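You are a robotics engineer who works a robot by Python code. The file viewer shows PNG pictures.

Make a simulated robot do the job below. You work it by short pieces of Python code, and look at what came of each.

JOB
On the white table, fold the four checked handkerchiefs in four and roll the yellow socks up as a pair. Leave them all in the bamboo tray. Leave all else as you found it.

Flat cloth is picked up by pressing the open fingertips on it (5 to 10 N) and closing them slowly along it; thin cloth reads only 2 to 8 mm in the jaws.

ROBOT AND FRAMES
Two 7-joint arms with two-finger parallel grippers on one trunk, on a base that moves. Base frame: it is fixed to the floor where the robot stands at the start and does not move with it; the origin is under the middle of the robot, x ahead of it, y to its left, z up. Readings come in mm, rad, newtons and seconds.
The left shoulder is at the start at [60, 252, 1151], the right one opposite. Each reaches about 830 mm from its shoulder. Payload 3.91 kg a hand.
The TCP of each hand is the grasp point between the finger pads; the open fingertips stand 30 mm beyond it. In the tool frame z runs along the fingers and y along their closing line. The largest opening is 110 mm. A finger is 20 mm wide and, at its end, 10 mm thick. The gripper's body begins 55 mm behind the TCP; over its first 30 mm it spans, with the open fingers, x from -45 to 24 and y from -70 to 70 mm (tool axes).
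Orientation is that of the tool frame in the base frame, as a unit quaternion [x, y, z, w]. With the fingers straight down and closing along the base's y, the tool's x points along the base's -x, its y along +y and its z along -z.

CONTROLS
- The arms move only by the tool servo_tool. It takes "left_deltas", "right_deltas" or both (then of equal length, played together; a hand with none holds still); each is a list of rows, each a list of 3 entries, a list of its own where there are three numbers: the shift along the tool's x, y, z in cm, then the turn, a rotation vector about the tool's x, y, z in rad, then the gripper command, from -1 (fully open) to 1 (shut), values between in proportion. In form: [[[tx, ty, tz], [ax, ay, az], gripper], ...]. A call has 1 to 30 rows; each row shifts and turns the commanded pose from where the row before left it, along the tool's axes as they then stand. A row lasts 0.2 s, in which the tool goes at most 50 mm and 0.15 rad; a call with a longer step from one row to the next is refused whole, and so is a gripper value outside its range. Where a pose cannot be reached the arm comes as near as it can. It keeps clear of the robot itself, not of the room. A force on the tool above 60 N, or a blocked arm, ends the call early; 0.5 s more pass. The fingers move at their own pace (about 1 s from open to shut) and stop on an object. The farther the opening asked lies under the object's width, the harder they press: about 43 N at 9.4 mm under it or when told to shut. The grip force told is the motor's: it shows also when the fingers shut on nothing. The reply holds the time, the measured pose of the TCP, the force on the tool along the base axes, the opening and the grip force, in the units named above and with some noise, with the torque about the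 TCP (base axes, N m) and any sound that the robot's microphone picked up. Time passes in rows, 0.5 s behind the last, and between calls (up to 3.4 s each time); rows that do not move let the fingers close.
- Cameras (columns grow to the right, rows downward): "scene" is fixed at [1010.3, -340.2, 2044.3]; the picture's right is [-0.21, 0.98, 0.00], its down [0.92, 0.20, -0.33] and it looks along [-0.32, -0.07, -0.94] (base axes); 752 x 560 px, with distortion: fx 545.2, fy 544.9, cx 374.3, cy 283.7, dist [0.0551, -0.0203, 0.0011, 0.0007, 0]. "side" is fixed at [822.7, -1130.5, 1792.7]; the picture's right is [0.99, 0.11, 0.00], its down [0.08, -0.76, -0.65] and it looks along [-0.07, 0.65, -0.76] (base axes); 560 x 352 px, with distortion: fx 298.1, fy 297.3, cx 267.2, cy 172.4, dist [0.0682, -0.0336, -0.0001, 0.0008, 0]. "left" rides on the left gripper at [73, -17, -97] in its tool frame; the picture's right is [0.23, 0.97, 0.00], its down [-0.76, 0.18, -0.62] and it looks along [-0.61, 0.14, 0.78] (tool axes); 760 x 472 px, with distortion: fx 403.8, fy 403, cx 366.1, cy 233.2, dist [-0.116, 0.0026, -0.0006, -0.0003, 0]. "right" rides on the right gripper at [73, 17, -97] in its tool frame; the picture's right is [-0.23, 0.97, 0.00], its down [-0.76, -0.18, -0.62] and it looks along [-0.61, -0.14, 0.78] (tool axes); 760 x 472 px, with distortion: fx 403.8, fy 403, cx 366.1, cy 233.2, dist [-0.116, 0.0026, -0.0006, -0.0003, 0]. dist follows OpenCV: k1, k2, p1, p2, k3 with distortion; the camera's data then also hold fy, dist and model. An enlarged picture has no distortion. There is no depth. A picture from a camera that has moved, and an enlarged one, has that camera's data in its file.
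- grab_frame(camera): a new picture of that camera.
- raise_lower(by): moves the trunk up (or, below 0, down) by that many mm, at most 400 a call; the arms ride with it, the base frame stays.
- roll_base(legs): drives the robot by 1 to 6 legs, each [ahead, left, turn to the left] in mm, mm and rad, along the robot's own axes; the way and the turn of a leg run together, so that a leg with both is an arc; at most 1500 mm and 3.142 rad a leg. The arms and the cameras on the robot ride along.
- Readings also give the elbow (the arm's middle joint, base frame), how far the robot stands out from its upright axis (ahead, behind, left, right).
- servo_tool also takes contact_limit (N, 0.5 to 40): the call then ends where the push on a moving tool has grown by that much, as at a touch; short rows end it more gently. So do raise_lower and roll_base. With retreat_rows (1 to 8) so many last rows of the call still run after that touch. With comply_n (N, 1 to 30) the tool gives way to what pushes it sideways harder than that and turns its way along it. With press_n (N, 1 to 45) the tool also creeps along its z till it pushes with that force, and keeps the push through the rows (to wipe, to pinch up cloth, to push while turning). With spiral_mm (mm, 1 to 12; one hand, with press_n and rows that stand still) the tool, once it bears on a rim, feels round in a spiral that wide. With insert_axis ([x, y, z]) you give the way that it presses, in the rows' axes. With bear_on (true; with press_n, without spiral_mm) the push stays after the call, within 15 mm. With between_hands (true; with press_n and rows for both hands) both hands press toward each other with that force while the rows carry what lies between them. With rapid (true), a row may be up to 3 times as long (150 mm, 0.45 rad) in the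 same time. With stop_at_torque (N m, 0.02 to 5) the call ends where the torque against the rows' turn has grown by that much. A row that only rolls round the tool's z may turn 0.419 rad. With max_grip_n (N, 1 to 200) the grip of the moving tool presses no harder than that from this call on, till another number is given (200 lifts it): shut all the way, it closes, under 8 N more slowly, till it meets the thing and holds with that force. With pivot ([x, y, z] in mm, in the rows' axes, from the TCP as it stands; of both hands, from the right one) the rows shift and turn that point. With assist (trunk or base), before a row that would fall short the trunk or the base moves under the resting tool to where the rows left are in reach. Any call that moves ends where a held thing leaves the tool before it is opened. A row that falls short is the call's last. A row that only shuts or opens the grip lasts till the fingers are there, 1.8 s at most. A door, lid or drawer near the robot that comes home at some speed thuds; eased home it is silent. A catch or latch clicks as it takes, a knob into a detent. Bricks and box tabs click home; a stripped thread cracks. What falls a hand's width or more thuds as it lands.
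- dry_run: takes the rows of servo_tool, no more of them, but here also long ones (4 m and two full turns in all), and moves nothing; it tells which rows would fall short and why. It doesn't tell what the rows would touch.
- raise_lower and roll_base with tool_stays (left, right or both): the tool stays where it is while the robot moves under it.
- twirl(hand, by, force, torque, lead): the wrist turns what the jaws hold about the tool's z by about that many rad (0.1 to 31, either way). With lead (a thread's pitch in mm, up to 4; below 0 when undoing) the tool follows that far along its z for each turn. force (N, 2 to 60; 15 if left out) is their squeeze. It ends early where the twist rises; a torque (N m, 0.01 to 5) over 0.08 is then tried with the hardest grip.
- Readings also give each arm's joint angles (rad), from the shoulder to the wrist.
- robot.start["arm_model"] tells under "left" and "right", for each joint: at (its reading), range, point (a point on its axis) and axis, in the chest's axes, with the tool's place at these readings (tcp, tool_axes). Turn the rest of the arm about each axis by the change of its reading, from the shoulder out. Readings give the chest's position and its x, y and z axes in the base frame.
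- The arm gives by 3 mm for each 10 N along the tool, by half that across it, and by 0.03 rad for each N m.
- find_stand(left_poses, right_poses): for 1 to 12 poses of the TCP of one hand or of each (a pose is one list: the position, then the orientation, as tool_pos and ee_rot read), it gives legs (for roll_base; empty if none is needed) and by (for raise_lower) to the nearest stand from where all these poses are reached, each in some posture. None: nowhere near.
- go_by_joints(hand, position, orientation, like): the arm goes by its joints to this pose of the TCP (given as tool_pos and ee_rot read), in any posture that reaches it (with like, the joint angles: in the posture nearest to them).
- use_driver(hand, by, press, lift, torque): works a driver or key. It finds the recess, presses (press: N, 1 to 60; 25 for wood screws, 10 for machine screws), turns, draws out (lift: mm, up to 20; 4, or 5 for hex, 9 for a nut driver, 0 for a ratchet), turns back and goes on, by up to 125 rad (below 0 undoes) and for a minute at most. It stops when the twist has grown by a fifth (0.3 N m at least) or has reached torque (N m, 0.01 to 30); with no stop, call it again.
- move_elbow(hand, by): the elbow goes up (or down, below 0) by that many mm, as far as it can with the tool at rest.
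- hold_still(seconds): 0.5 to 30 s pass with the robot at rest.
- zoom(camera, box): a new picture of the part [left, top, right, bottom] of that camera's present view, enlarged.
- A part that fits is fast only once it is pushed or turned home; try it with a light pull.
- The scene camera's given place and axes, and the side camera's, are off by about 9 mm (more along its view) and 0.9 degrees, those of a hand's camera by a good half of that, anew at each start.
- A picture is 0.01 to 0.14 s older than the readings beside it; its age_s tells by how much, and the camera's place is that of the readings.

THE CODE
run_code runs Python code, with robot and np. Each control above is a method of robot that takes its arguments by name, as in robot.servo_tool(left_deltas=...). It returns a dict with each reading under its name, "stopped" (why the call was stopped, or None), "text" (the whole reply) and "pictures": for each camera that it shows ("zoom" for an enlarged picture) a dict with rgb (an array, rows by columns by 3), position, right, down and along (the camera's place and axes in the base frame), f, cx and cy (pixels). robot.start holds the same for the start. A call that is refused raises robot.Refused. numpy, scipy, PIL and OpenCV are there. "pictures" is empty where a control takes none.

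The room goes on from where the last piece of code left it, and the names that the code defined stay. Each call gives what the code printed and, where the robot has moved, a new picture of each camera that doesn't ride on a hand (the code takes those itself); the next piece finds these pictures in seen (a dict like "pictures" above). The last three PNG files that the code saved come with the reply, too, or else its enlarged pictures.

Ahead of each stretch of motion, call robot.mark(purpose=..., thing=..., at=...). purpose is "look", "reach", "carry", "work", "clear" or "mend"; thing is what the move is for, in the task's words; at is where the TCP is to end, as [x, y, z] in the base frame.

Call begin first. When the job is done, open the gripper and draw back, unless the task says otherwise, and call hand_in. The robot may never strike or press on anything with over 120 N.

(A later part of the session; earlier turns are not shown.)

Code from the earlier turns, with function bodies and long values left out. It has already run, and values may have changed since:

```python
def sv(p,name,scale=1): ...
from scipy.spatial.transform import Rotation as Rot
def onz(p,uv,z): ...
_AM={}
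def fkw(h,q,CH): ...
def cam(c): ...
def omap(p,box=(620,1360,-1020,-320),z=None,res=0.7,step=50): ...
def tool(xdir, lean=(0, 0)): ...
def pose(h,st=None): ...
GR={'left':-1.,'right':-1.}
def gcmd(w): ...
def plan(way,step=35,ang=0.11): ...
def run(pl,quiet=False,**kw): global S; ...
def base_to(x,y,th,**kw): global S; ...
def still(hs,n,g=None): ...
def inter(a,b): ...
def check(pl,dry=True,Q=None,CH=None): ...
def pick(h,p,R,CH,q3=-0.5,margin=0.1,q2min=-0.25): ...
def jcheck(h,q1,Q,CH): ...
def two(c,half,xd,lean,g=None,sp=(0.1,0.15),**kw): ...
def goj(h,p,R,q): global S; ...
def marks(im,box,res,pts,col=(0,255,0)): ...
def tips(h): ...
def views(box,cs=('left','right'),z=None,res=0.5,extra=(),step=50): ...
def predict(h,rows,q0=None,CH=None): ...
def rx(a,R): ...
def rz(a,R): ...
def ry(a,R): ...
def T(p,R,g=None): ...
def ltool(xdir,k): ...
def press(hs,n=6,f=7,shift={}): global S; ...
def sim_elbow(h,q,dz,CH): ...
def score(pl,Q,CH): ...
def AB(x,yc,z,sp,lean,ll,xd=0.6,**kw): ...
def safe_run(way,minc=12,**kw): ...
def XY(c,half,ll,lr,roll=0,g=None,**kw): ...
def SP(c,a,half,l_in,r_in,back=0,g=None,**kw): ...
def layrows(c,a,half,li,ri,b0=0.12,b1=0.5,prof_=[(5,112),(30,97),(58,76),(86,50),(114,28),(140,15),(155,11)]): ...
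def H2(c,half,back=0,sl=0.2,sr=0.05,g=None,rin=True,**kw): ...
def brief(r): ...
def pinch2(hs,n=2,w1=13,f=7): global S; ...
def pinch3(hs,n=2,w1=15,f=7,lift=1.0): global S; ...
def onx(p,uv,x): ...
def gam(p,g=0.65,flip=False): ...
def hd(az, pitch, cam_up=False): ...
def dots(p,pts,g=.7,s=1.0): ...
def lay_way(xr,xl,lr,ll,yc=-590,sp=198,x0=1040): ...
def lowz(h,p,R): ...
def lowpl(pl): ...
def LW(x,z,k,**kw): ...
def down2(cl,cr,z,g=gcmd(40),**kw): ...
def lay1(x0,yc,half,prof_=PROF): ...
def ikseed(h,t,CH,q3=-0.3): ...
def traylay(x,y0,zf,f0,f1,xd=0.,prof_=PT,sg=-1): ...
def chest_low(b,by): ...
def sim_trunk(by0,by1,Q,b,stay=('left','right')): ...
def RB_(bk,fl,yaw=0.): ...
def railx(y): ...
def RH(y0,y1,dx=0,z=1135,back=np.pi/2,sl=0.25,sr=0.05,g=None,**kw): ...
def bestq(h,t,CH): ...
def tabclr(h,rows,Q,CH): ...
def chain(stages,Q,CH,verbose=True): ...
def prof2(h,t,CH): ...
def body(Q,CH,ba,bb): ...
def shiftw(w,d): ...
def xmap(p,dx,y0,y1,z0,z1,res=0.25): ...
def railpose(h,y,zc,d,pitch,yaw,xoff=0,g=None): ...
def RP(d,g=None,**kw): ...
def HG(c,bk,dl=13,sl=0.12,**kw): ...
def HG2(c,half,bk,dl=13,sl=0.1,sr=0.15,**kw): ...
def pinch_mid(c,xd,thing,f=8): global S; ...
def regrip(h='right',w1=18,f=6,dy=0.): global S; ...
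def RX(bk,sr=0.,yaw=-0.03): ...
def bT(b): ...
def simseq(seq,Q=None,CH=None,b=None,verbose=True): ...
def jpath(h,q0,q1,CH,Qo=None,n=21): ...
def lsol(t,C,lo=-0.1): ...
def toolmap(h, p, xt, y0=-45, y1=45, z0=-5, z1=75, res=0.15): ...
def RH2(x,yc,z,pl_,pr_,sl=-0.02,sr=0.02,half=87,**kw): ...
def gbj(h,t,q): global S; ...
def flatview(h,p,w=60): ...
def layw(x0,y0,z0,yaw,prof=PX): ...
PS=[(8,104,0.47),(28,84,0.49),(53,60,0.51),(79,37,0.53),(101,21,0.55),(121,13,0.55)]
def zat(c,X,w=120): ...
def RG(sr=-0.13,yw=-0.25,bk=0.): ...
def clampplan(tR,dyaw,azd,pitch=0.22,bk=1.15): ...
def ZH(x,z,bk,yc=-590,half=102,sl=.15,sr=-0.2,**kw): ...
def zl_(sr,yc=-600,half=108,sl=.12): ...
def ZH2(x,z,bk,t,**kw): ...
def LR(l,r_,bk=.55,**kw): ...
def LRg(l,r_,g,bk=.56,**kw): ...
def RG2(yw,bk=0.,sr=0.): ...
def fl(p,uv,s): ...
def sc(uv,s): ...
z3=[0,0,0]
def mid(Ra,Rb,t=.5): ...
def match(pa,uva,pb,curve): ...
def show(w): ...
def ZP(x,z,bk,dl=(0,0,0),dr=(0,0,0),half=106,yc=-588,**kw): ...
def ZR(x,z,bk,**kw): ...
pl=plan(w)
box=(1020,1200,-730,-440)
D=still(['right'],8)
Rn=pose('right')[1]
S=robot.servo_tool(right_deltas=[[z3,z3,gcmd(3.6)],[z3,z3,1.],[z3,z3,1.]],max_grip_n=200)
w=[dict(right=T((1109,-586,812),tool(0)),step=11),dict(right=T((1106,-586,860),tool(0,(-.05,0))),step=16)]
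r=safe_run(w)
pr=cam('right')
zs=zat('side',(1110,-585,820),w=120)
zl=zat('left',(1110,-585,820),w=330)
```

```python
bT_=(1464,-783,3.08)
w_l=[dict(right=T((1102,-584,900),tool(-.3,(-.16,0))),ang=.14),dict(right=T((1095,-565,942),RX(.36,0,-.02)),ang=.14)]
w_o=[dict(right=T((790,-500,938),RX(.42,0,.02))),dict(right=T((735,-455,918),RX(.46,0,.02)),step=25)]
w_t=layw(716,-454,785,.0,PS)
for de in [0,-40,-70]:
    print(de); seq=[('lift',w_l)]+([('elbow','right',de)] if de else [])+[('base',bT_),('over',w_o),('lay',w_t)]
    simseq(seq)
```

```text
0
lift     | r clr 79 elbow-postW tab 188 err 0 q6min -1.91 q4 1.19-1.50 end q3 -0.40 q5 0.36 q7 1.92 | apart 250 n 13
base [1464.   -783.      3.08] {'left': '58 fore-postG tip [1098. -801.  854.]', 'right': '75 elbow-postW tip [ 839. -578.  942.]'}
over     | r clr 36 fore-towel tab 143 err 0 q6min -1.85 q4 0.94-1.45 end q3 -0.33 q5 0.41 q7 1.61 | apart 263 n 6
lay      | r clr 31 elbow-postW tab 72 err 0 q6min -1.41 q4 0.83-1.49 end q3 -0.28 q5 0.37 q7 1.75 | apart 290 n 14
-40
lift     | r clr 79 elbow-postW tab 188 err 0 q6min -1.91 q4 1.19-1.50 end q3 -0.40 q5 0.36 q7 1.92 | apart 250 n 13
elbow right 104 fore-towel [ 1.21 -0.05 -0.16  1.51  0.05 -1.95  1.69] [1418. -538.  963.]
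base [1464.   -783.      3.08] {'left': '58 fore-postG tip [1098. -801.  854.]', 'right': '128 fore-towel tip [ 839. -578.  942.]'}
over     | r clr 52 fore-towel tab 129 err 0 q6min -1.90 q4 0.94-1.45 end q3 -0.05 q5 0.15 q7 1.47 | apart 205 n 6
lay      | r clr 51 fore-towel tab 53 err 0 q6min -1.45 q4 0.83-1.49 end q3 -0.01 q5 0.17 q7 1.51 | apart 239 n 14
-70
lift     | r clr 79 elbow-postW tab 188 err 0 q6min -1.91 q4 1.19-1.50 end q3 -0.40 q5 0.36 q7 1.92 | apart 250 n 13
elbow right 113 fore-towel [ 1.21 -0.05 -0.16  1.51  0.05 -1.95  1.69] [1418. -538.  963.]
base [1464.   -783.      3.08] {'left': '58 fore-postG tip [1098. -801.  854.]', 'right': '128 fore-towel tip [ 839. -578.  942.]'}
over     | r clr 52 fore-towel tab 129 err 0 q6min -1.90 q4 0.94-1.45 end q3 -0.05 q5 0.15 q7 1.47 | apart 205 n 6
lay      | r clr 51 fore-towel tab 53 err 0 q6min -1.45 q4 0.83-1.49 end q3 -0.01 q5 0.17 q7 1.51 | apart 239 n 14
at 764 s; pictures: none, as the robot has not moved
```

```python
robot.mark(purpose='mend',thing='green checked handkerchief',at=[1106,-565,970])
r=safe_run(w_l)
zs=zat('side',(1095,-565,880),w=120); sv(gam(zs,.7),'b.png',1.5)
pr=cam('right'); sv(gam(pr,.6),'a.png',1.3)
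simseq([('base',bT_),('over',w_o),('lay',w_t)])
```

```text
clear/err {'right': (79, 0)}
t 766.9 stopped: None {'stops so far': 1}
  left tip [1346.6 -797.6  853.6] F [-0.3, 0.2, -0.3] Mx_tool -0.01 w 28.9 g 0.0 elb [ 1490. -1173.   898.] q [ 0.82  0.53 -1.33  2.44 -0.25 -1.52  0.18] clr 270 hand-postG
  right tip [1095.2 -566.   941.5] F [0.3, -0.3, 0.5] Mx_tool -0.04 w 2.2 g 43.0 elb [1415. -481.  976.] q [ 1.27  0.14 -0.4   1.5   0.35 -1.91  1.92] clr 98 fore-towel
base [1464.   -783.      3.08] {'left': '58 fore-postG tip [1098. -801.  854.]', 'right': '77 elbow-postW tip [ 840. -579.  940.]'}
over     | r clr 36 fore-towel tab 142 err 0 q6min -1.85 q4 0.94-1.45 end q3 -0.32 q5 0.40 q7 1.61 | apart 261 n 6
lay      | r clr 32 elbow-postW tab 71 err 0 q6min -1.41 q4 0.83-1.49 end q3 -0.27 q5 0.37 q7 1.74 | apart 289 n 14
at 767 s; pictures: scene, side, b.png, a.png
```

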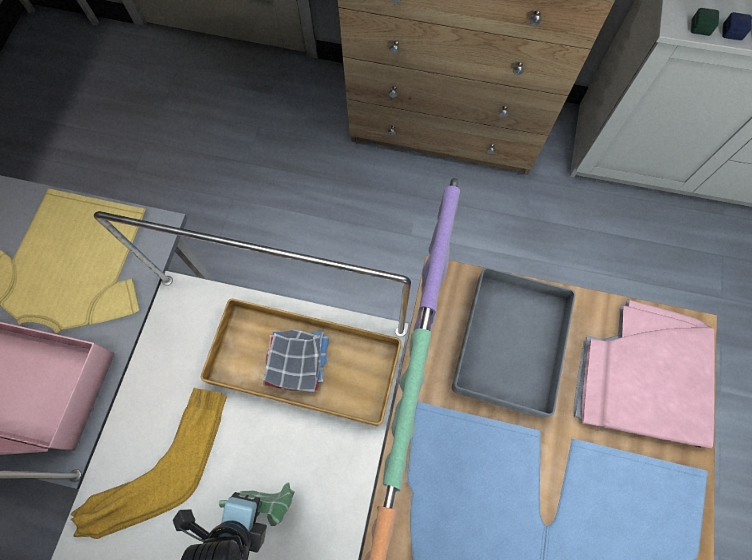

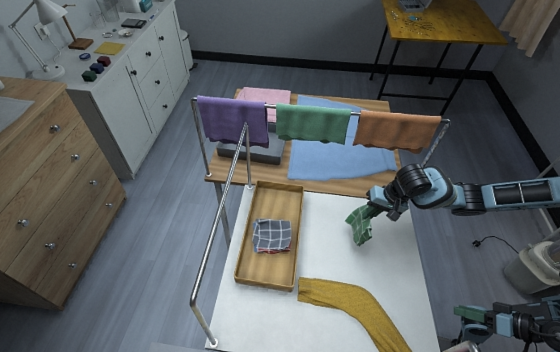

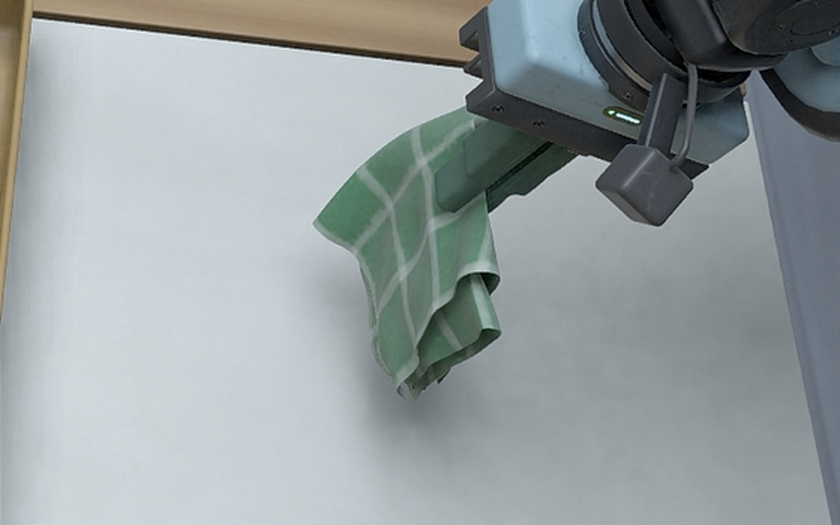

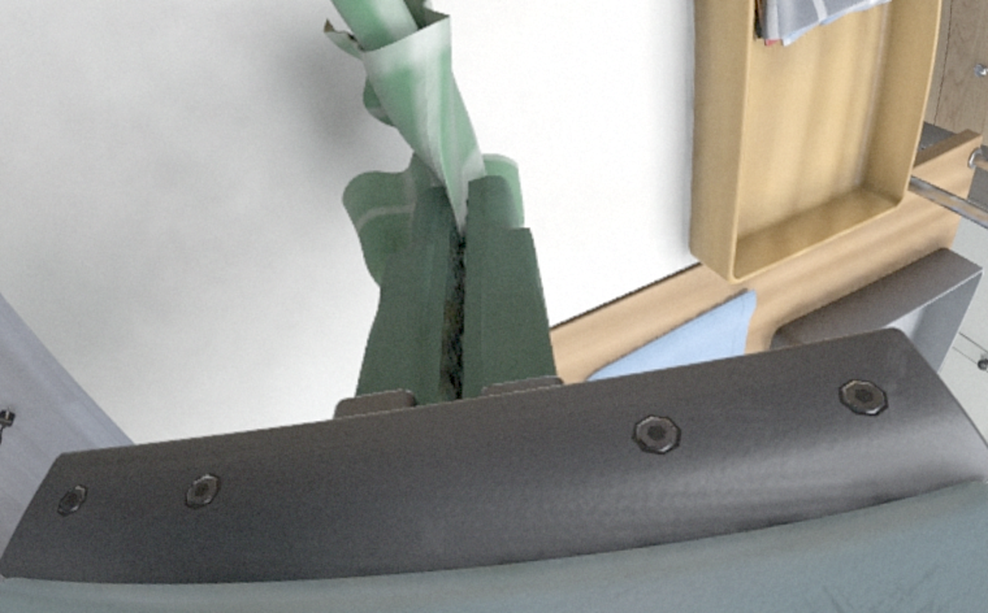

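```python
robot.mark(purpose='mend',thing='green checked handkerchief',at=[748,-455,945])
r=base_to(*bT_)
simseq([('over',w_o),('lay',w_t)])
if not r['stopped']:
    r=safe_run(w_o,minc=25)
zs=zat('side',(760,-455,840),w=110); sv(gam(zs,.7),'b.png',1.5)
zc=zat('scene',(770,-460,820),w=150); sv(gam(zc,.8),'a.png',1.2)
```

```text
base [1458.9, -787.0, 3.083]
t 769.1 stopped: None {'stops so far': 1}
  left tip [1093.8 -800.6  852.5] F [-0.8, 0.2, -0.5] Mx_tool -0.01 w 28.9 g 0.0 elb [ 1253. -1171.   898.] q [ 0.82  0.53 -1.33  2.44 -0.25 -1.52  0.18] clr 54 fore-postG
  right tip [ 833.2 -577.6  939.6] F [0.0, -0.2, 0.2] Mx_tool -0.04 w 2.2 g 43.2 elb [1153. -482.  977.] q [ 1.27  0.14 -0.4   1.5   0.35 -1.91  1.91] clr 91 elbow-towel
over     | r clr 34 fore-towel tab 141 err 0 q6min -1.85 q4 0.99-1.46 end q3 -0.32 q5 0.40 q7 1.62 | apart 262 n 6
lay      | r clr 31 elbow-postW tab 69 err 0 q6min -1.44 q4 0.88-1.51 end q3 -0.27 q5 0.37 q7 1.75 | apart 289 n 14
clear/err {'right': (35, 0)}
t 771.1 stopped: None {'stops so far': 1}
  left tip [1096.5 -801.   853.9] F [-0.2, 0.0, -0.4] Mx_tool -0.01 w 28.9 g 0.0 elb [ 1254. -1171.   898.] q [ 0.82  0.53 -1.33  2.44 -0.25 -1.52  0.18] clr 57 fore-postG
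  right tip [ 738.4 -455.6  920.4] F [0.5, -0.1, 0.4] Mx_tool -0.05 w 2.2 g 42.5 elb [1131. -447. 1027.] q [ 1.43  0.23 -0.3   0.99  0.39 -1.5   1.61] clr 36 fore-towel
at 772 s; pictures: scene, side, b.png, a.png
```

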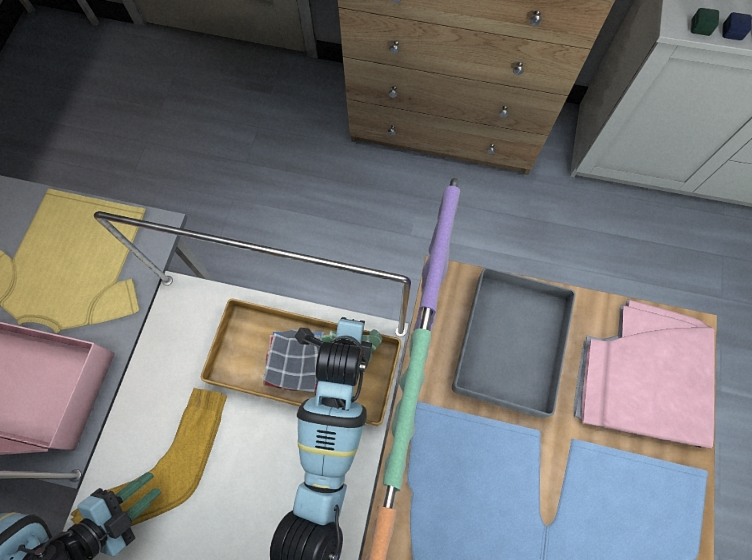

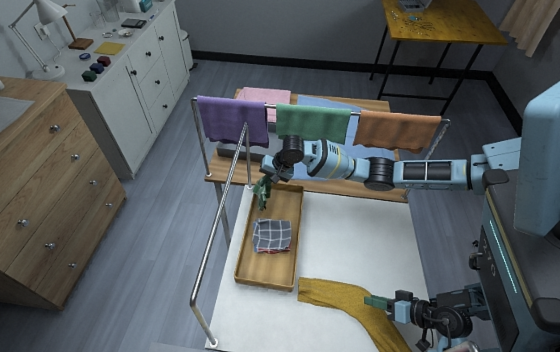

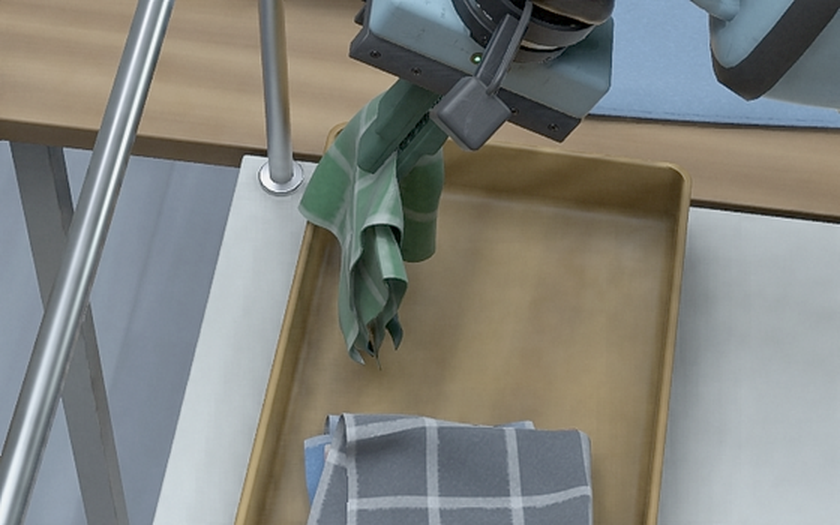

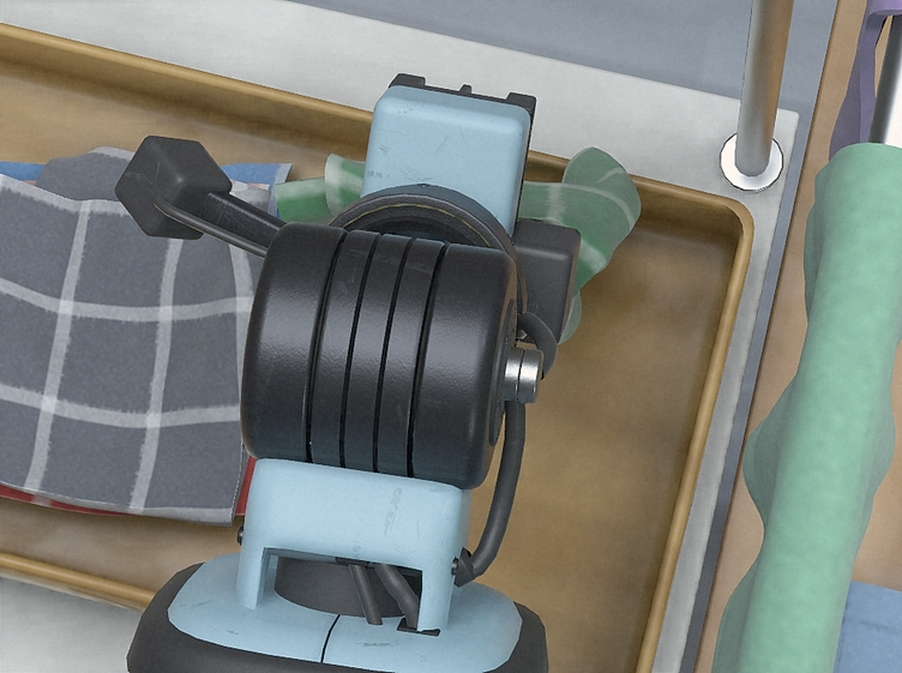

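```python
w_t=[dict(right=T((x,-453,z),RX(bk,0,0)),step=16) for x,z,bk in [(729,890,.47),(747,869,.49),(771,845,.51),(797,822,.53),(819,806,.55),(837,798,.55)]]
robot.mark(purpose='mend',thing='green checked handkerchief',at=[853,-453,824])
r=safe_run(w_t,minc=22)
zs=zat('side',(790,-455,800),w=93); sv(gam(zs,.7),'b.png',1.5)
zc=zat('scene',(790,-460,800),w=150); sv(gam(zc,.8),'a.png',1.2)
pr=cam('right'); sv(gam(pr,.6),'c.png',1.3)
```

```text
clear/err {'right': (35, 0)}
t 775.4 stopped: None {'stops so far': 1}
  left tip [1096.4 -800.9  853.8] F [-0.2, 0.1, -0.4] Mx_tool -0.02 w 28.9 g 0.1 elb [ 1254. -1171.   898.] q [ 0.82  0.53 -1.33  2.44 -0.25 -1.52  0.18] clr 57 fore-postG
  right tip [ 836.8 -452.8  797.9] F [0.3, -0.3, 0.8] Mx_tool -0.03 w 2.2 g 43.5 elb [1247. -417.  910.] q [ 0.92  0.34 -0.26  1.49  0.36 -1.37  1.73] clr 36 elbow-postW
at 775 s; pictures: scene, side, b.png, a.png, c.png
```

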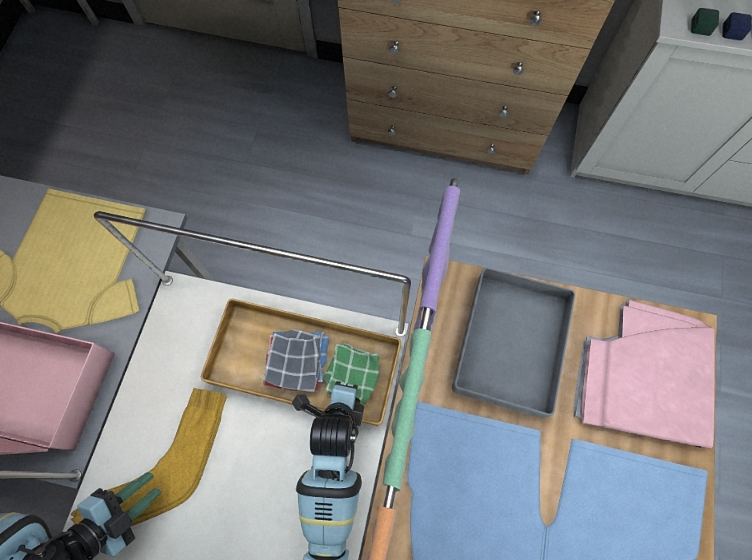

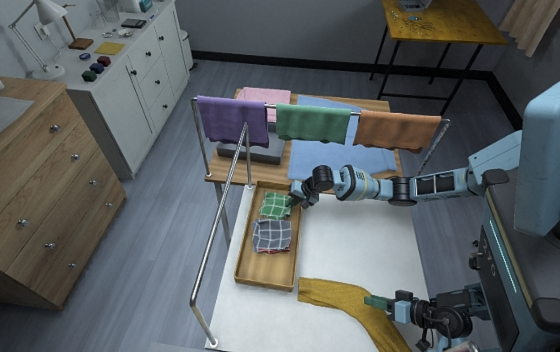

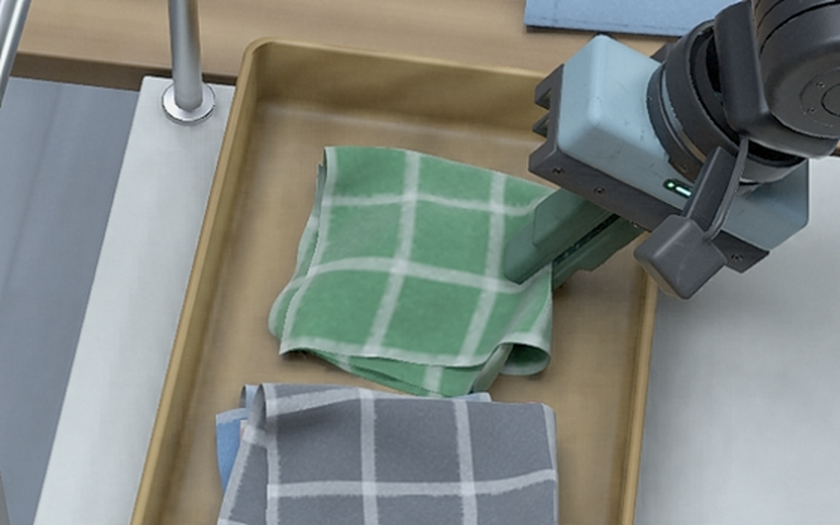

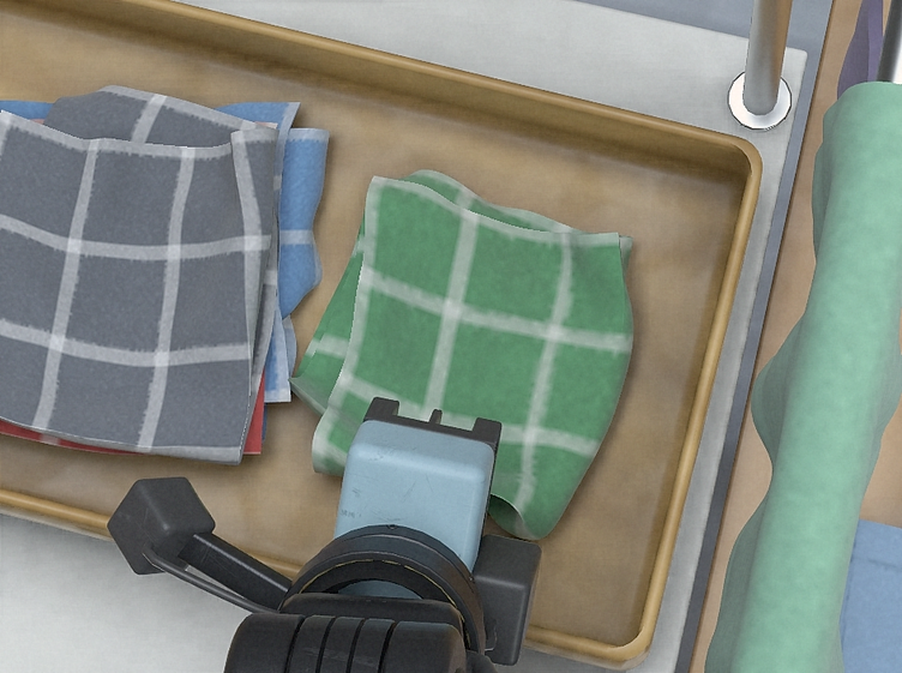

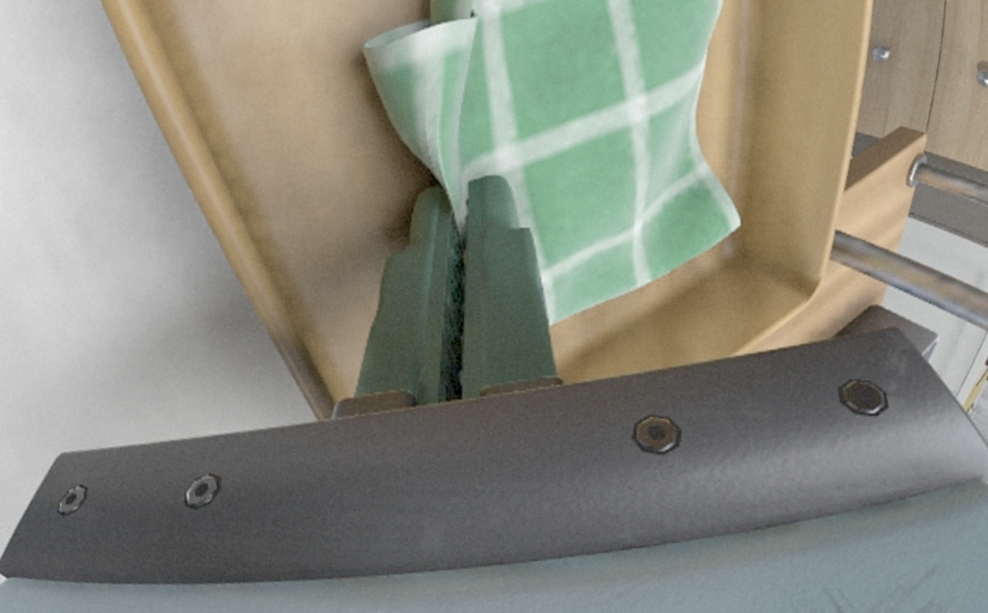

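```python
Rr_=RX(.55,0,0)
w=[dict(right=T((837,-453,802),Rr_,gcmd(17)),n=4),dict(right=T((848,-454,820),Rr_),step=8),dict(right=T((862,-470,850),RX(.53,0,.03)),step=14),dict(right=T((878,-530,880),RX(.5,0,.08)),step=25)]
check(plan(w))
robot.mark(purpose='clear',thing='green checked handkerchief',at=[892,-529,906])
r=safe_run(w,minc=22)
zc=zat('scene',(790,-570,800),w=240); sv(omap(zc,(660,920,-800,-330),z=795,res=0.45),'a.png')
zs=zat('side',(790,-520,800),w=110); sv(gam(zs,.7),'b.png',1.5)
```

```text
right 13 rows; min clear 28 elbow-postW @6; max err 0; end q [ 0.96  0.29 -0.32  1.79  0.37 -1.72  1.83] elb [1232. -433.  913.]
  arms apart 255 @12
dry: every row is in reach
clear/err {'right': (28, 0)}
t 778.4 stopped: None {'stops so far': 1}
  left tip [1096.4 -801.1  853.8] F [-0.3, 0.0, -0.3] Mx_tool -0.00 w 28.9 g 0.1 elb [ 1254. -1171.   898.] q [ 0.82  0.53 -1.33  2.44 -0.25 -1.52  0.18] clr 57 fore-postG
  right tip [ 878.6 -530.5  880. ] F [0.4, -0.3, 0.6] Mx_tool -0.06 w 16.6 g 0.1 elb [1234. -433.  912.] q [ 0.96  0.3  -0.33  1.8   0.36 -1.71  1.83] clr 56 elbow-postW
at 778 s; pictures: scene, side, a.png, b.png
```

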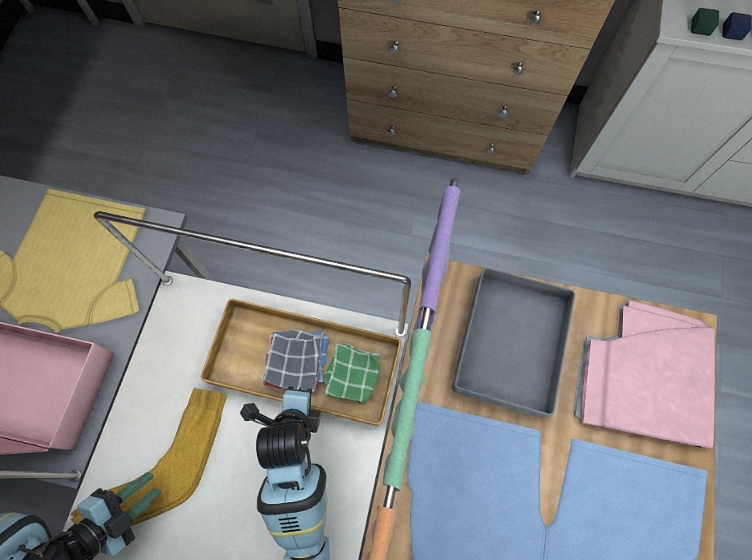

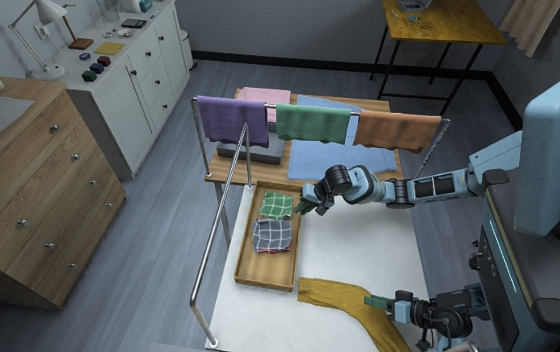

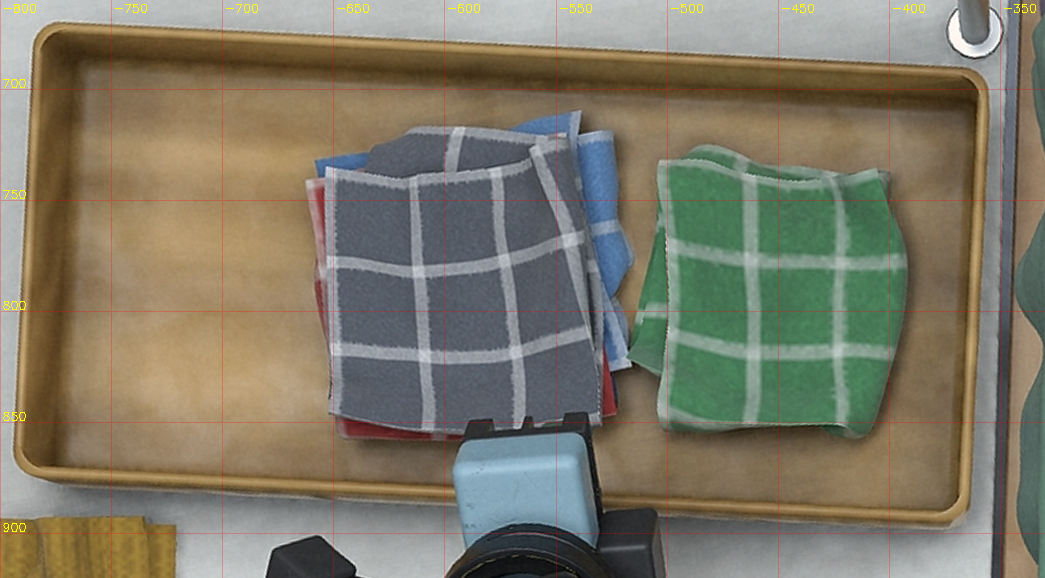

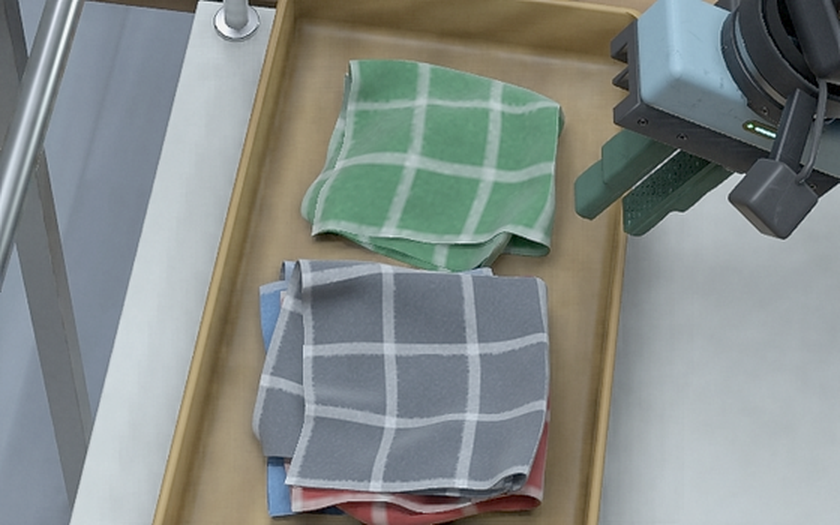

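```python
for h in ['left','right']: print(h,_AM[h][5].round(2).tolist())
pl_=cam('left'); sv(gam(pl_,.7,True),'a.png',1.3)
zs=zat('side',(1060,-830,790),w=170); sv(gam(zs,.8),'b.png',1.6)
zl=zat('left',(960,-760,785),w=260); sv(gam(zl,.7,True),'c.png',1.3)
```

```text
left [[-1.15, 2.97], [-0.4, 2.57], [-2.57, 2.57], [0.03, 2.51], [-2.86, 2.86], [-2.01, 2.01], [-3.0, 3.0]]
right [[-1.15, 2.97], [-0.4, 2.57], [-2.57, 2.57], [0.03, 2.51], [-2.86, 2.86], [-2.01, 2.01], [-3.0, 3.0]]
at 778 s; pictures: a.png, b.png, c.png
```

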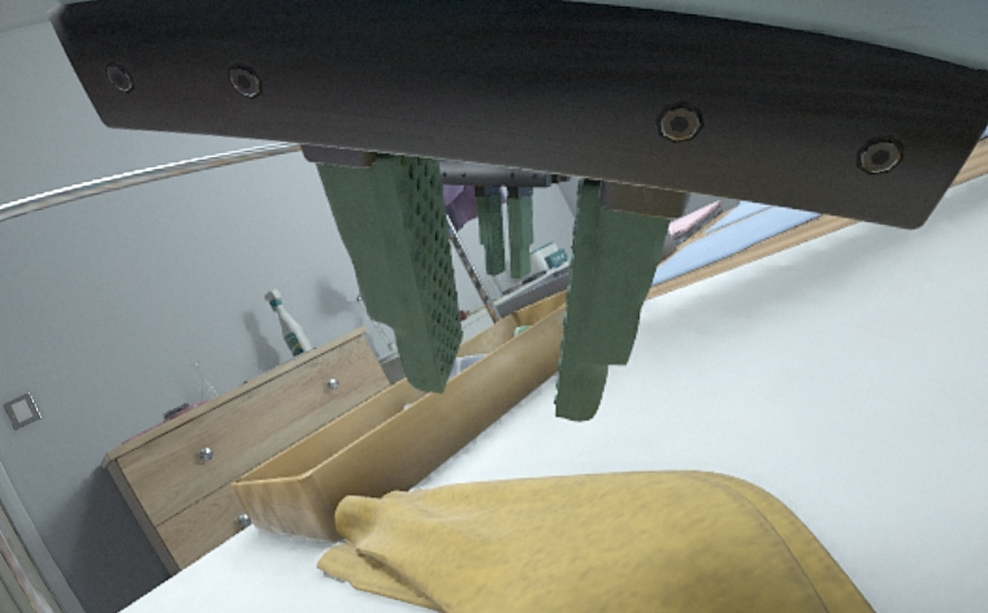

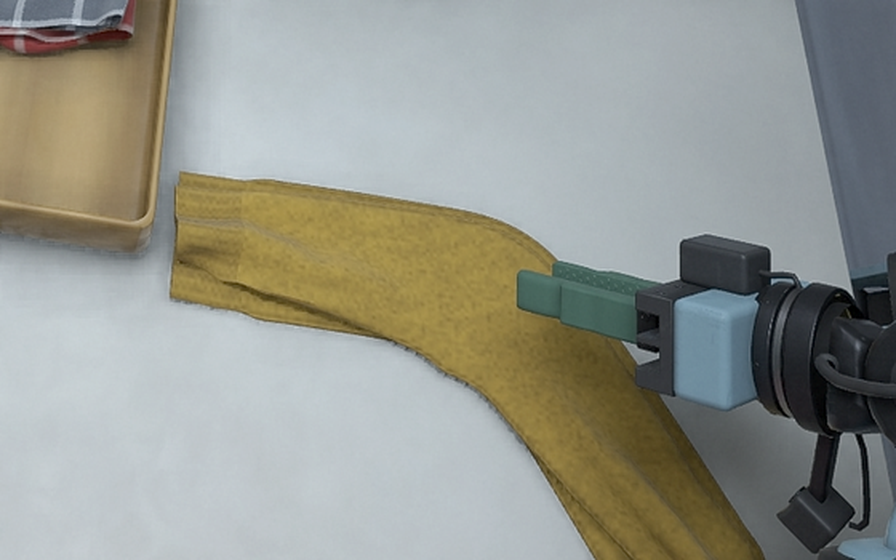

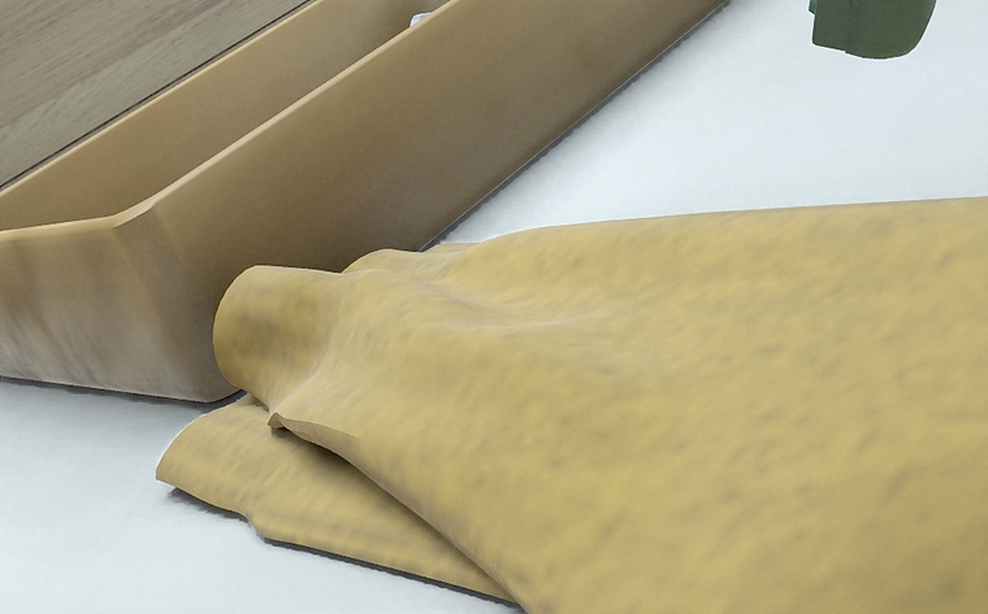

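```python
def Rz(a): return Rot.from_rotvec([0,0,a]).as_matrix()
def RW(xh,bk=0.,sr=0.):
    # right hand: tool x at heading xh; lean bk about the ridge (fingers away from the robot), sr toward -tool x
    xd=np.array([np.cos(xh),np.sin(xh)]); yd=np.array([xd[1],-xd[0]])
    return tool(xh,tuple(-np.sin(bk)*yd-np.sin(sr)*xd))
psi=1.85
for bS in [(1640,-830,3.10),(1660,-850,3.10)]:
    print('=====',bS)
    Q,C,b_=simseq([('base',bS)])
    pl_,Rl_,_=fkw('left',Q['left'],C); pr_,Rr_,_=fkw('right',Q['right'],C)
    Rup=hd(psi,.2,True)
    w_go=[dict(left=T((1300,-915,905),hd(2.2,.45)@Rz(-1.0)),right=T((1090,-700,880),tool(-.6,(-.2,-.1)),gcmd(70)),ang=.14),
          dict(left=T((1300,-960,935),hd(psi+.1,.3)@Rz(-2.1)),right=T((1135,-820,840),tool(.3,(-.05,-.03))),ang=.14),
          dict(left=T((1295,-965,935),Rup),right=T((1148,-858,805),tool(.49)),ang=.14)]
    w_dn=[dict(right=T((1148,-858,783),tool(.49)))]
    w_up=[dict(right=T((1140,-850,880),tool(.49,(-.12,-.06)))),dict(right=T((1110,-800,1000),tool(.7,(-.45,-.2)))),dict(right=T((1100,-730,1075),tool(1.3,(-.62,-.2)))),dict(right=T((1115,-680,1060),RW(psi,.7,.15))),dict(right=T((1190,-660,965),RW(psi,.5,.15)))]
    w_cl=[dict(left=T((1222,-740,905),Rup)),dict(left=T((1192,-640,885),Rup))]
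    Q2,C2,_=simseq([('go',w_go),('dn',w_dn),('up',w_up),('cl',w_cl)],Q,C,b_)
    print(Q2['left'].round(2),Q2['right'].round(2))
```

```text
===== (1640, -830, 3.1)
base [1640.  -830.     3.1] {'left': '55 fore-postG tip [1277. -850.  853.]', 'right': '45 elbow-postW tip [1055. -584.  880.]'}
go       | l clr 135 hand-postG tab 999 err 30 q6min -1.48 q4 2.37-2.47 end q3 -2.52 q5 1.09 q7 2.95 | r clr 66 hand-postG tab 109 err 0 q6min -1.90 q4 1.28-1.79 end q3 -1.05 q5 0.75 q7 0.52 | apart 149 n 28
dn       | r clr 66 hand-postG tab 131 err 0 q6min -1.75 q4 1.24-1.24 end q3 -1.07 q5 0.73 q7 0.51 | apart 152 n 1
up       | r clr -15 elbow-postW tab 137 err 0 q6min -1.88 q4 1.34-2.30 end q3 -0.93 q5 1.06 q7 -0.65 | apart 148 n 22
cl       | l clr 59 fore-postG tab 103 err 0 q6min 0.35 q4 1.71-2.36 end q3 -2.03 q5 2.20 q7 2.28 | apart 78 n 11
[ 1.72  0.24 -2.03  1.71  2.2   0.43  2.28] [ 1.37  0.84 -0.93  2.3   1.06 -1.52 -0.65]
===== (1660, -850, 3.1)
base [1660.  -850.     3.1] {'left': '55 fore-postG tip [1297. -870.  853.]', 'right': '48 elbow-postW tip [1075. -604.  880.]'}
go       | l clr 136 hand-postG tab 999 err 21 q6min -1.48 q4 2.32-2.46 end q3 -2.52 q5 1.18 q7 2.95 | r clr 66 hand-postG tab 123 err 0 q6min -1.87 q4 1.24-1.79 end q3 -1.03 q5 0.75 q7 0.46 | apart 149 n 28
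dn       | r clr 66 hand-postG tab 136 err 0 q6min -1.73 q4 1.20-1.20 end q3 -1.04 q5 0.74 q7 0.44 | apart 154 n 1
up       | r clr 12 elbow-postW tab 141 err 0 q6min -1.86 q4 1.30-2.23 end q3 -0.89 q5 1.09 q7 -0.74 | apart 150 n 22
cl       | l clr 69 fore-postG tab 103 err 0 q6min 0.37 q4 1.59-2.30 end q3 -2.03 q5 2.13 q7 2.40 | apart 78 n 11
[ 1.74  0.17 -2.03  1.59  2.13  0.4   2.4 ] [ 1.35  0.87 -0.89  2.23  1.09 -1.48 -0.74]
at 778 s; pictures: none, as the robot has not moved
```

```python
for bS,psi in [((1690,-860,3.08),1.95),((1700,-880,3.08),1.95),((1700,-880,3.15),1.95)]:
    print('=====',bS)
    Q,C,b_=simseq([('base',bS)])
    Rup=hd(psi,.2,True)
    w_go=[dict(right=T((1125,-740,870),tool(-.6,(-.2,-.1)),gcmd(70)),ang=.14),
          dict(right=T((1142,-835,835),tool(.3,(-.05,-.03))),ang=.14),
          dict(right=T((1148,-858,805),tool(.49)),ang=.14)]
    w_dn=[dict(right=T((1148,-858,783),tool(.49)))]
    w_up=[dict(right=T((1140,-850,880),tool(.49,(-.12,-.06)))),dict(right=T((1110,-815,1000),tool(.7,(-.45,-.2)))),dict(right=T((1090,-765,1070),tool(1.3,(-.62,-.2)))),dict(right=T((1105,-725,1050),RW(psi,.7,.15))),dict(right=T((1180,-690,965),RW(psi,.5,.15)))]
    w_cl=[dict(left=T((1290,-860,890),hd(2.3,.45)@Rz(-1.0)),ang=.14),dict(left=T((1245,-820,910),hd(psi+.1,.3)@Rz(-2.1)),ang=.14),dict(left=T((1220,-770,905),Rup),ang=.14),dict(left=T((1180,-672,885),Rup))]
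    Q2,C2,_=simseq([('go',w_go),('dn',w_dn),('up',w_up),('cl',w_cl)],Q,C,b_)
    print(Q2['left'].round(2),fkw('left',Q2['left'],C2)[2][3].round(),Q2['right'].round(2),fkw('right',Q2['right'],C2)[2][3].round())
```

```text
===== (1690, -860, 3.08)
base [1690.   -860.      3.08] {'left': '55 fore-postG tip [1327. -873.  853.]', 'right': '47 elbow-postW tip [1110. -602.  880.]'}
go       | r clr 66 hand-postG tab 137 err 0 q6min -1.84 q4 1.06-1.78 end q3 -1.02 q5 0.76 q7 0.36 | apart 106 n 16
dn       | r clr 66 hand-postG tab 150 err 0 q6min -1.67 q4 1.02-1.02 end q3 -1.03 q5 0.75 q7 0.34 | apart 100 n 1
up       | r clr 46 elbow-postW tab 166 err 0 q6min -1.80 q4 1.14-2.04 end q3 -0.97 q5 1.13 q7 -0.91 | apart 112 n 23
cl       | l clr 108 hand-postG tab 51 err 0 q6min -1.48 q4 1.58-2.45 end q3 -0.52 q5 0.92 q7 2.29 | apart 80 n 32
[ 0.69 -0.12 -0.52  1.58  0.92 -0.77  2.29] [ 1507. -1045.   863.] [ 1.45  0.75 -0.97  2.04  1.13 -1.44 -0.91] [1433. -381. 1055.]
===== (1700, -880, 3.08)
base [1700.   -880.      3.08] {'left': '55 fore-postG tip [1337. -893.  853.]', 'right': '50 elbow-postW tip [1120. -622.  880.]'}
go       | r clr 66 hand-postG tab 137 err 0 q6min -1.83 q4 1.06-1.77 end q3 -1.00 q5 0.77 q7 0.32 | apart 122 n 16
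dn       | r clr 66 hand-postG tab 150 err 0 q6min -1.66 q4 1.01-1.01 end q3 -1.02 q5 0.75 q7 0.30 | apart 116 n 1
up       | r clr 66 elbow-postW tab 167 err 0 q6min -1.79 q4 1.13-2.00 end q3 -0.93 q5 1.15 q7 -0.98 | apart 128 n 23
cl       | l clr 108 hand-postG tab 54 err 0 q6min -1.48 q4 1.49-2.44 end q3 -0.56 q5 0.93 q7 2.30 | apart 80 n 32
[ 0.75 -0.15 -0.56  1.49  0.93 -0.72  2.3 ] [ 1501. -1056.   871.] [ 1.43  0.78 -0.93  2.    1.15 -1.43 -0.98] [1451. -395. 1055.]
===== (1700, -880, 3.15)
base [1700.   -880.      3.15] {'left': '55 fore-postG tip [1339. -918.  853.]', 'right': '53 elbow-postW tip [1104. -663.  880.]'}
go       | r clr 66 hand-postG tab 137 err 0 q6min -1.86 q4 1.18-1.78 end q3 -0.97 q5 0.77 q7 0.37 | apart 147 n 16
dn       | r clr 66 hand-postG tab 144 err 0 q6min -1.70 q4 1.14-1.14 end q3 -0.98 q5 0.76 q7 0.35 | apart 142 n 1
up       | r clr 55 elbow-postW tab 155 err 0 q6min -1.83 q4 1.24-2.07 end q3 -0.88 q5 1.16 q7 -0.95 | apart 153 n 23
cl       | l clr 108 hand-postG tab 58 err 0 q6min -1.48 q4 1.41-2.43 end q3 -0.64 q5 0.98 q7 2.29 | apart 80 n 32
[ 0.8  -0.17 -0.64  1.41  0.98 -0.68  2.29] [ 1500. -1060.   880.] [ 1.38  0.88 -0.88  2.07  1.16 -1.42 -0.95] [1443. -387. 1058.]
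at 778 s; pictures: none, as the robot has not moved
```

```python
Rt_=hd(-2.2,.33,True); pt_=np.array([1166,-648,952.])-30*Rt_[:,2]
pc=dict(cam('right')); pc['position']=pt_+Rt_@np.array([73,17,-97.]); pc['right']=Rt_@np.array([-.23,.97,0]); pc['down']=Rt_@np.array([-.76,-.18,-.62]); pc['along']=Rt_@np.array([-.61,-.14,.78])
for uv in [(0,312),(100,235),(212,160),(0,450),(120,400)]:
    print(uv,np.round(onz(pc,(uv[0]/1.3,uv[1]/1.3),0)))
print('table corner',np.round(onz(pc,(148/1.3,259/1.3),780)))
print(S['stands out'])
```

```text
(0, 312) [ 2191. -2555.     0.]
(100, 235) [ 1706. -2510.     0.]
(212, 160) [ 1213. -2449.     0.]
(0, 450) [ 2282. -1934.     0.]
(120, 400) [ 1836. -1745.     0.]
table corner [1308. -993.  780.]
[610.0, 280.0, 460.0, 410.0]
at 778 s; pictures: none, as the robot has not moved
```

```python
bS=(1700,-875,3.10)
robot.mark(purpose='reach',thing='yellow socks',at=[1148,-858,835])
r=base_to(*bS)
zc=zat('scene',(1070,-850,790),w=230); sv(omap(zc,(870,1270,-1010,-690),z=786,res=0.42,step=20),'a.png')
zl=zat('left',(1150,-870,785),w=520); sv(gam(zl,.7,True),'b.png',1.3)
```

```text
base [1696.8, -877.3, 3.097]
t 780.6 stopped: None {'stops so far': 1}
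  left tip [1335.2 -895.3  853.6] F [-0.3, 0.0, -0.4] Mx_tool -0.02 w 28.9 g 0.0 elb [ 1498. -1263.   898.] q [ 0.82  0.53 -1.33  2.44 -0.25 -1.52  0.18] clr 225 hand-postG
  right tip [1112.6 -628.7  879.9] F [0.5, -0.2, 0.7] Mx_tool -0.07 w 16.6 g 0.1 elb [1466. -525.  912.] q [ 0.96  0.3  -0.33  1.79  0.36 -1.71  1.83] clr 159 fore-postW
at 781 s; pictures: scene, side, a.png, b.png
```

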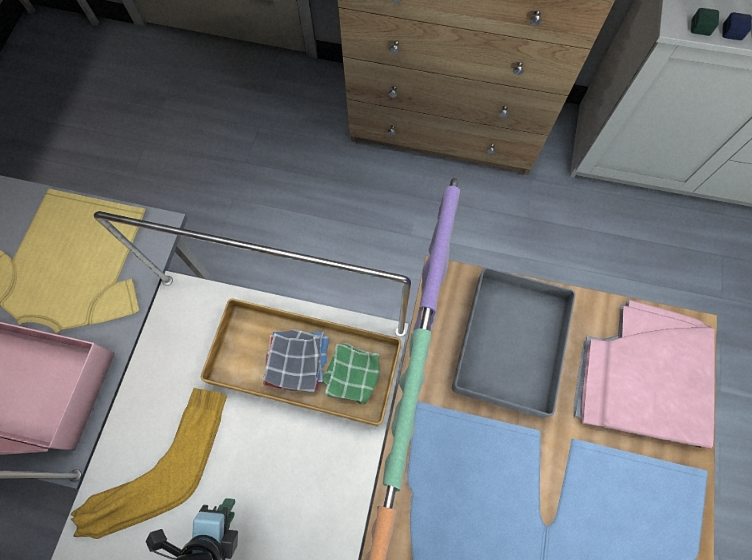

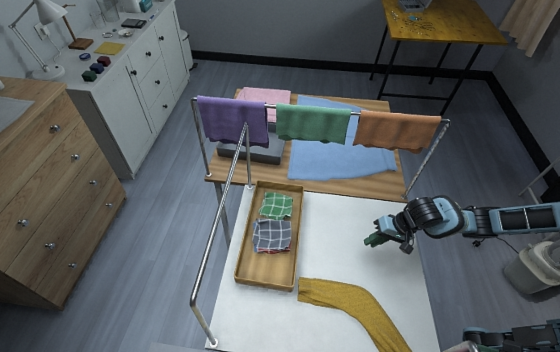

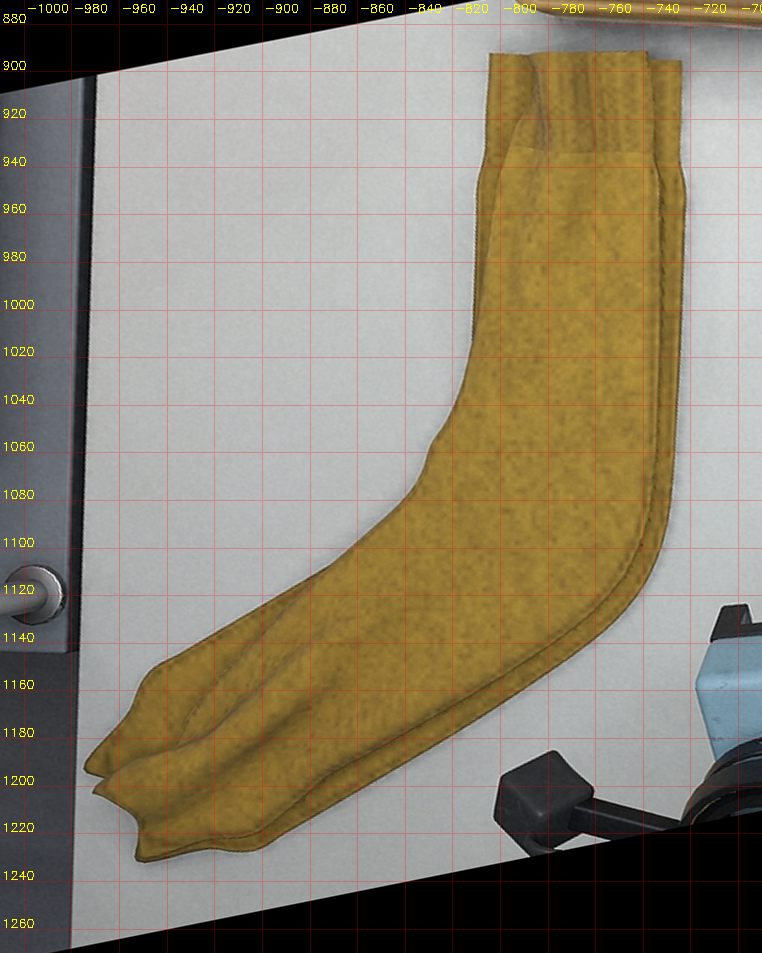

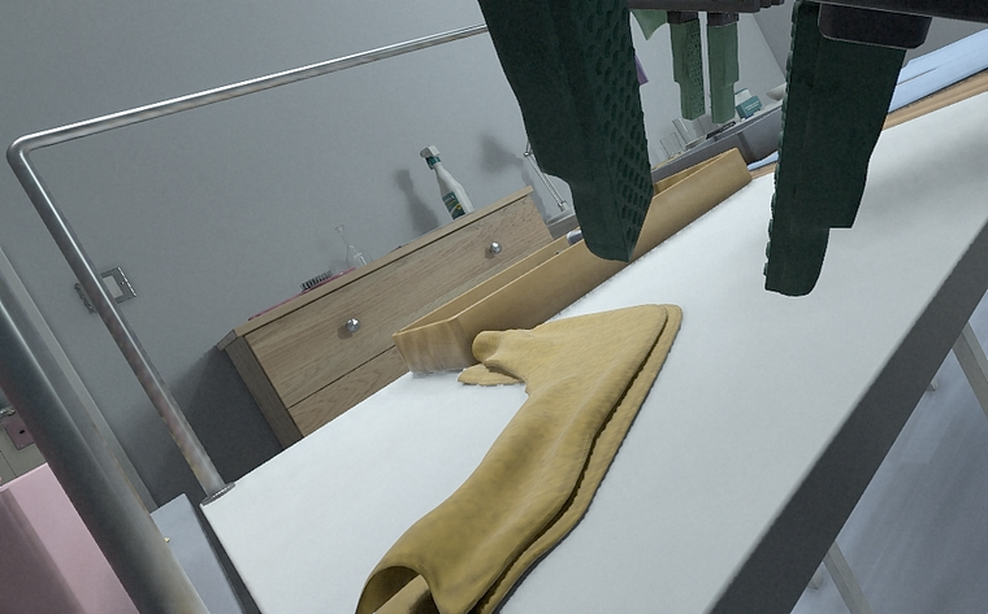

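```python
Rs=tool(.56)
w_go=[dict(right=T((1124,-740,868),tool(-.6,(-.22,-.1)),gcmd(70)),ang=.14),
      dict(right=T((1138,-835,838),tool(.35,(-.05,-.03))),ang=.14),
      dict(right=T((1141,-856,812),Rs),ang=.14)]
pl=plan(w_go); check(pl)
robot.mark(purpose='reach',thing='yellow socks',at=[1141,-856,815])
r=safe_run(w_go)
pr=cam('right'); box=(1060,1240,-990,-740)
sv(marks(omap(pr,box,z=788,res=0.28,step=20),box,0.28,tips('right')),'a.png')
```

```text
right 16 rows; min clear 68 hand-postG @15; max err 0; end q [ 1.41 -0.03 -1.    1.07  0.79 -1.72  0.26] elb [1365. -645. 1006.]
  arms apart 132 @15
dry: every row is in reach
clear/err {'right': (68, 0)}
t 784.4 stopped: None {'stops so far': 1}
  left tip [1335.2 -895.1  853.6] F [-0.2, 0.3, -0.4] Mx_tool -0.03 w 28.9 g 0.1 elb [ 1499. -1263.   898.] q [ 0.82  0.53 -1.33  2.44 -0.25 -1.52  0.19] clr 225 hand-postG
  right tip [1141.3 -856.1  811.9] F [0.3, 0.1, 0.7] Mx_tool 0.01 w 70.3 g 0.0 elb [1366. -647. 1005.] q [ 1.4  -0.04 -0.99  1.07  0.77 -1.73  0.26] clr 68 hand-postG
at 784 s; pictures: scene, side, a.png
```

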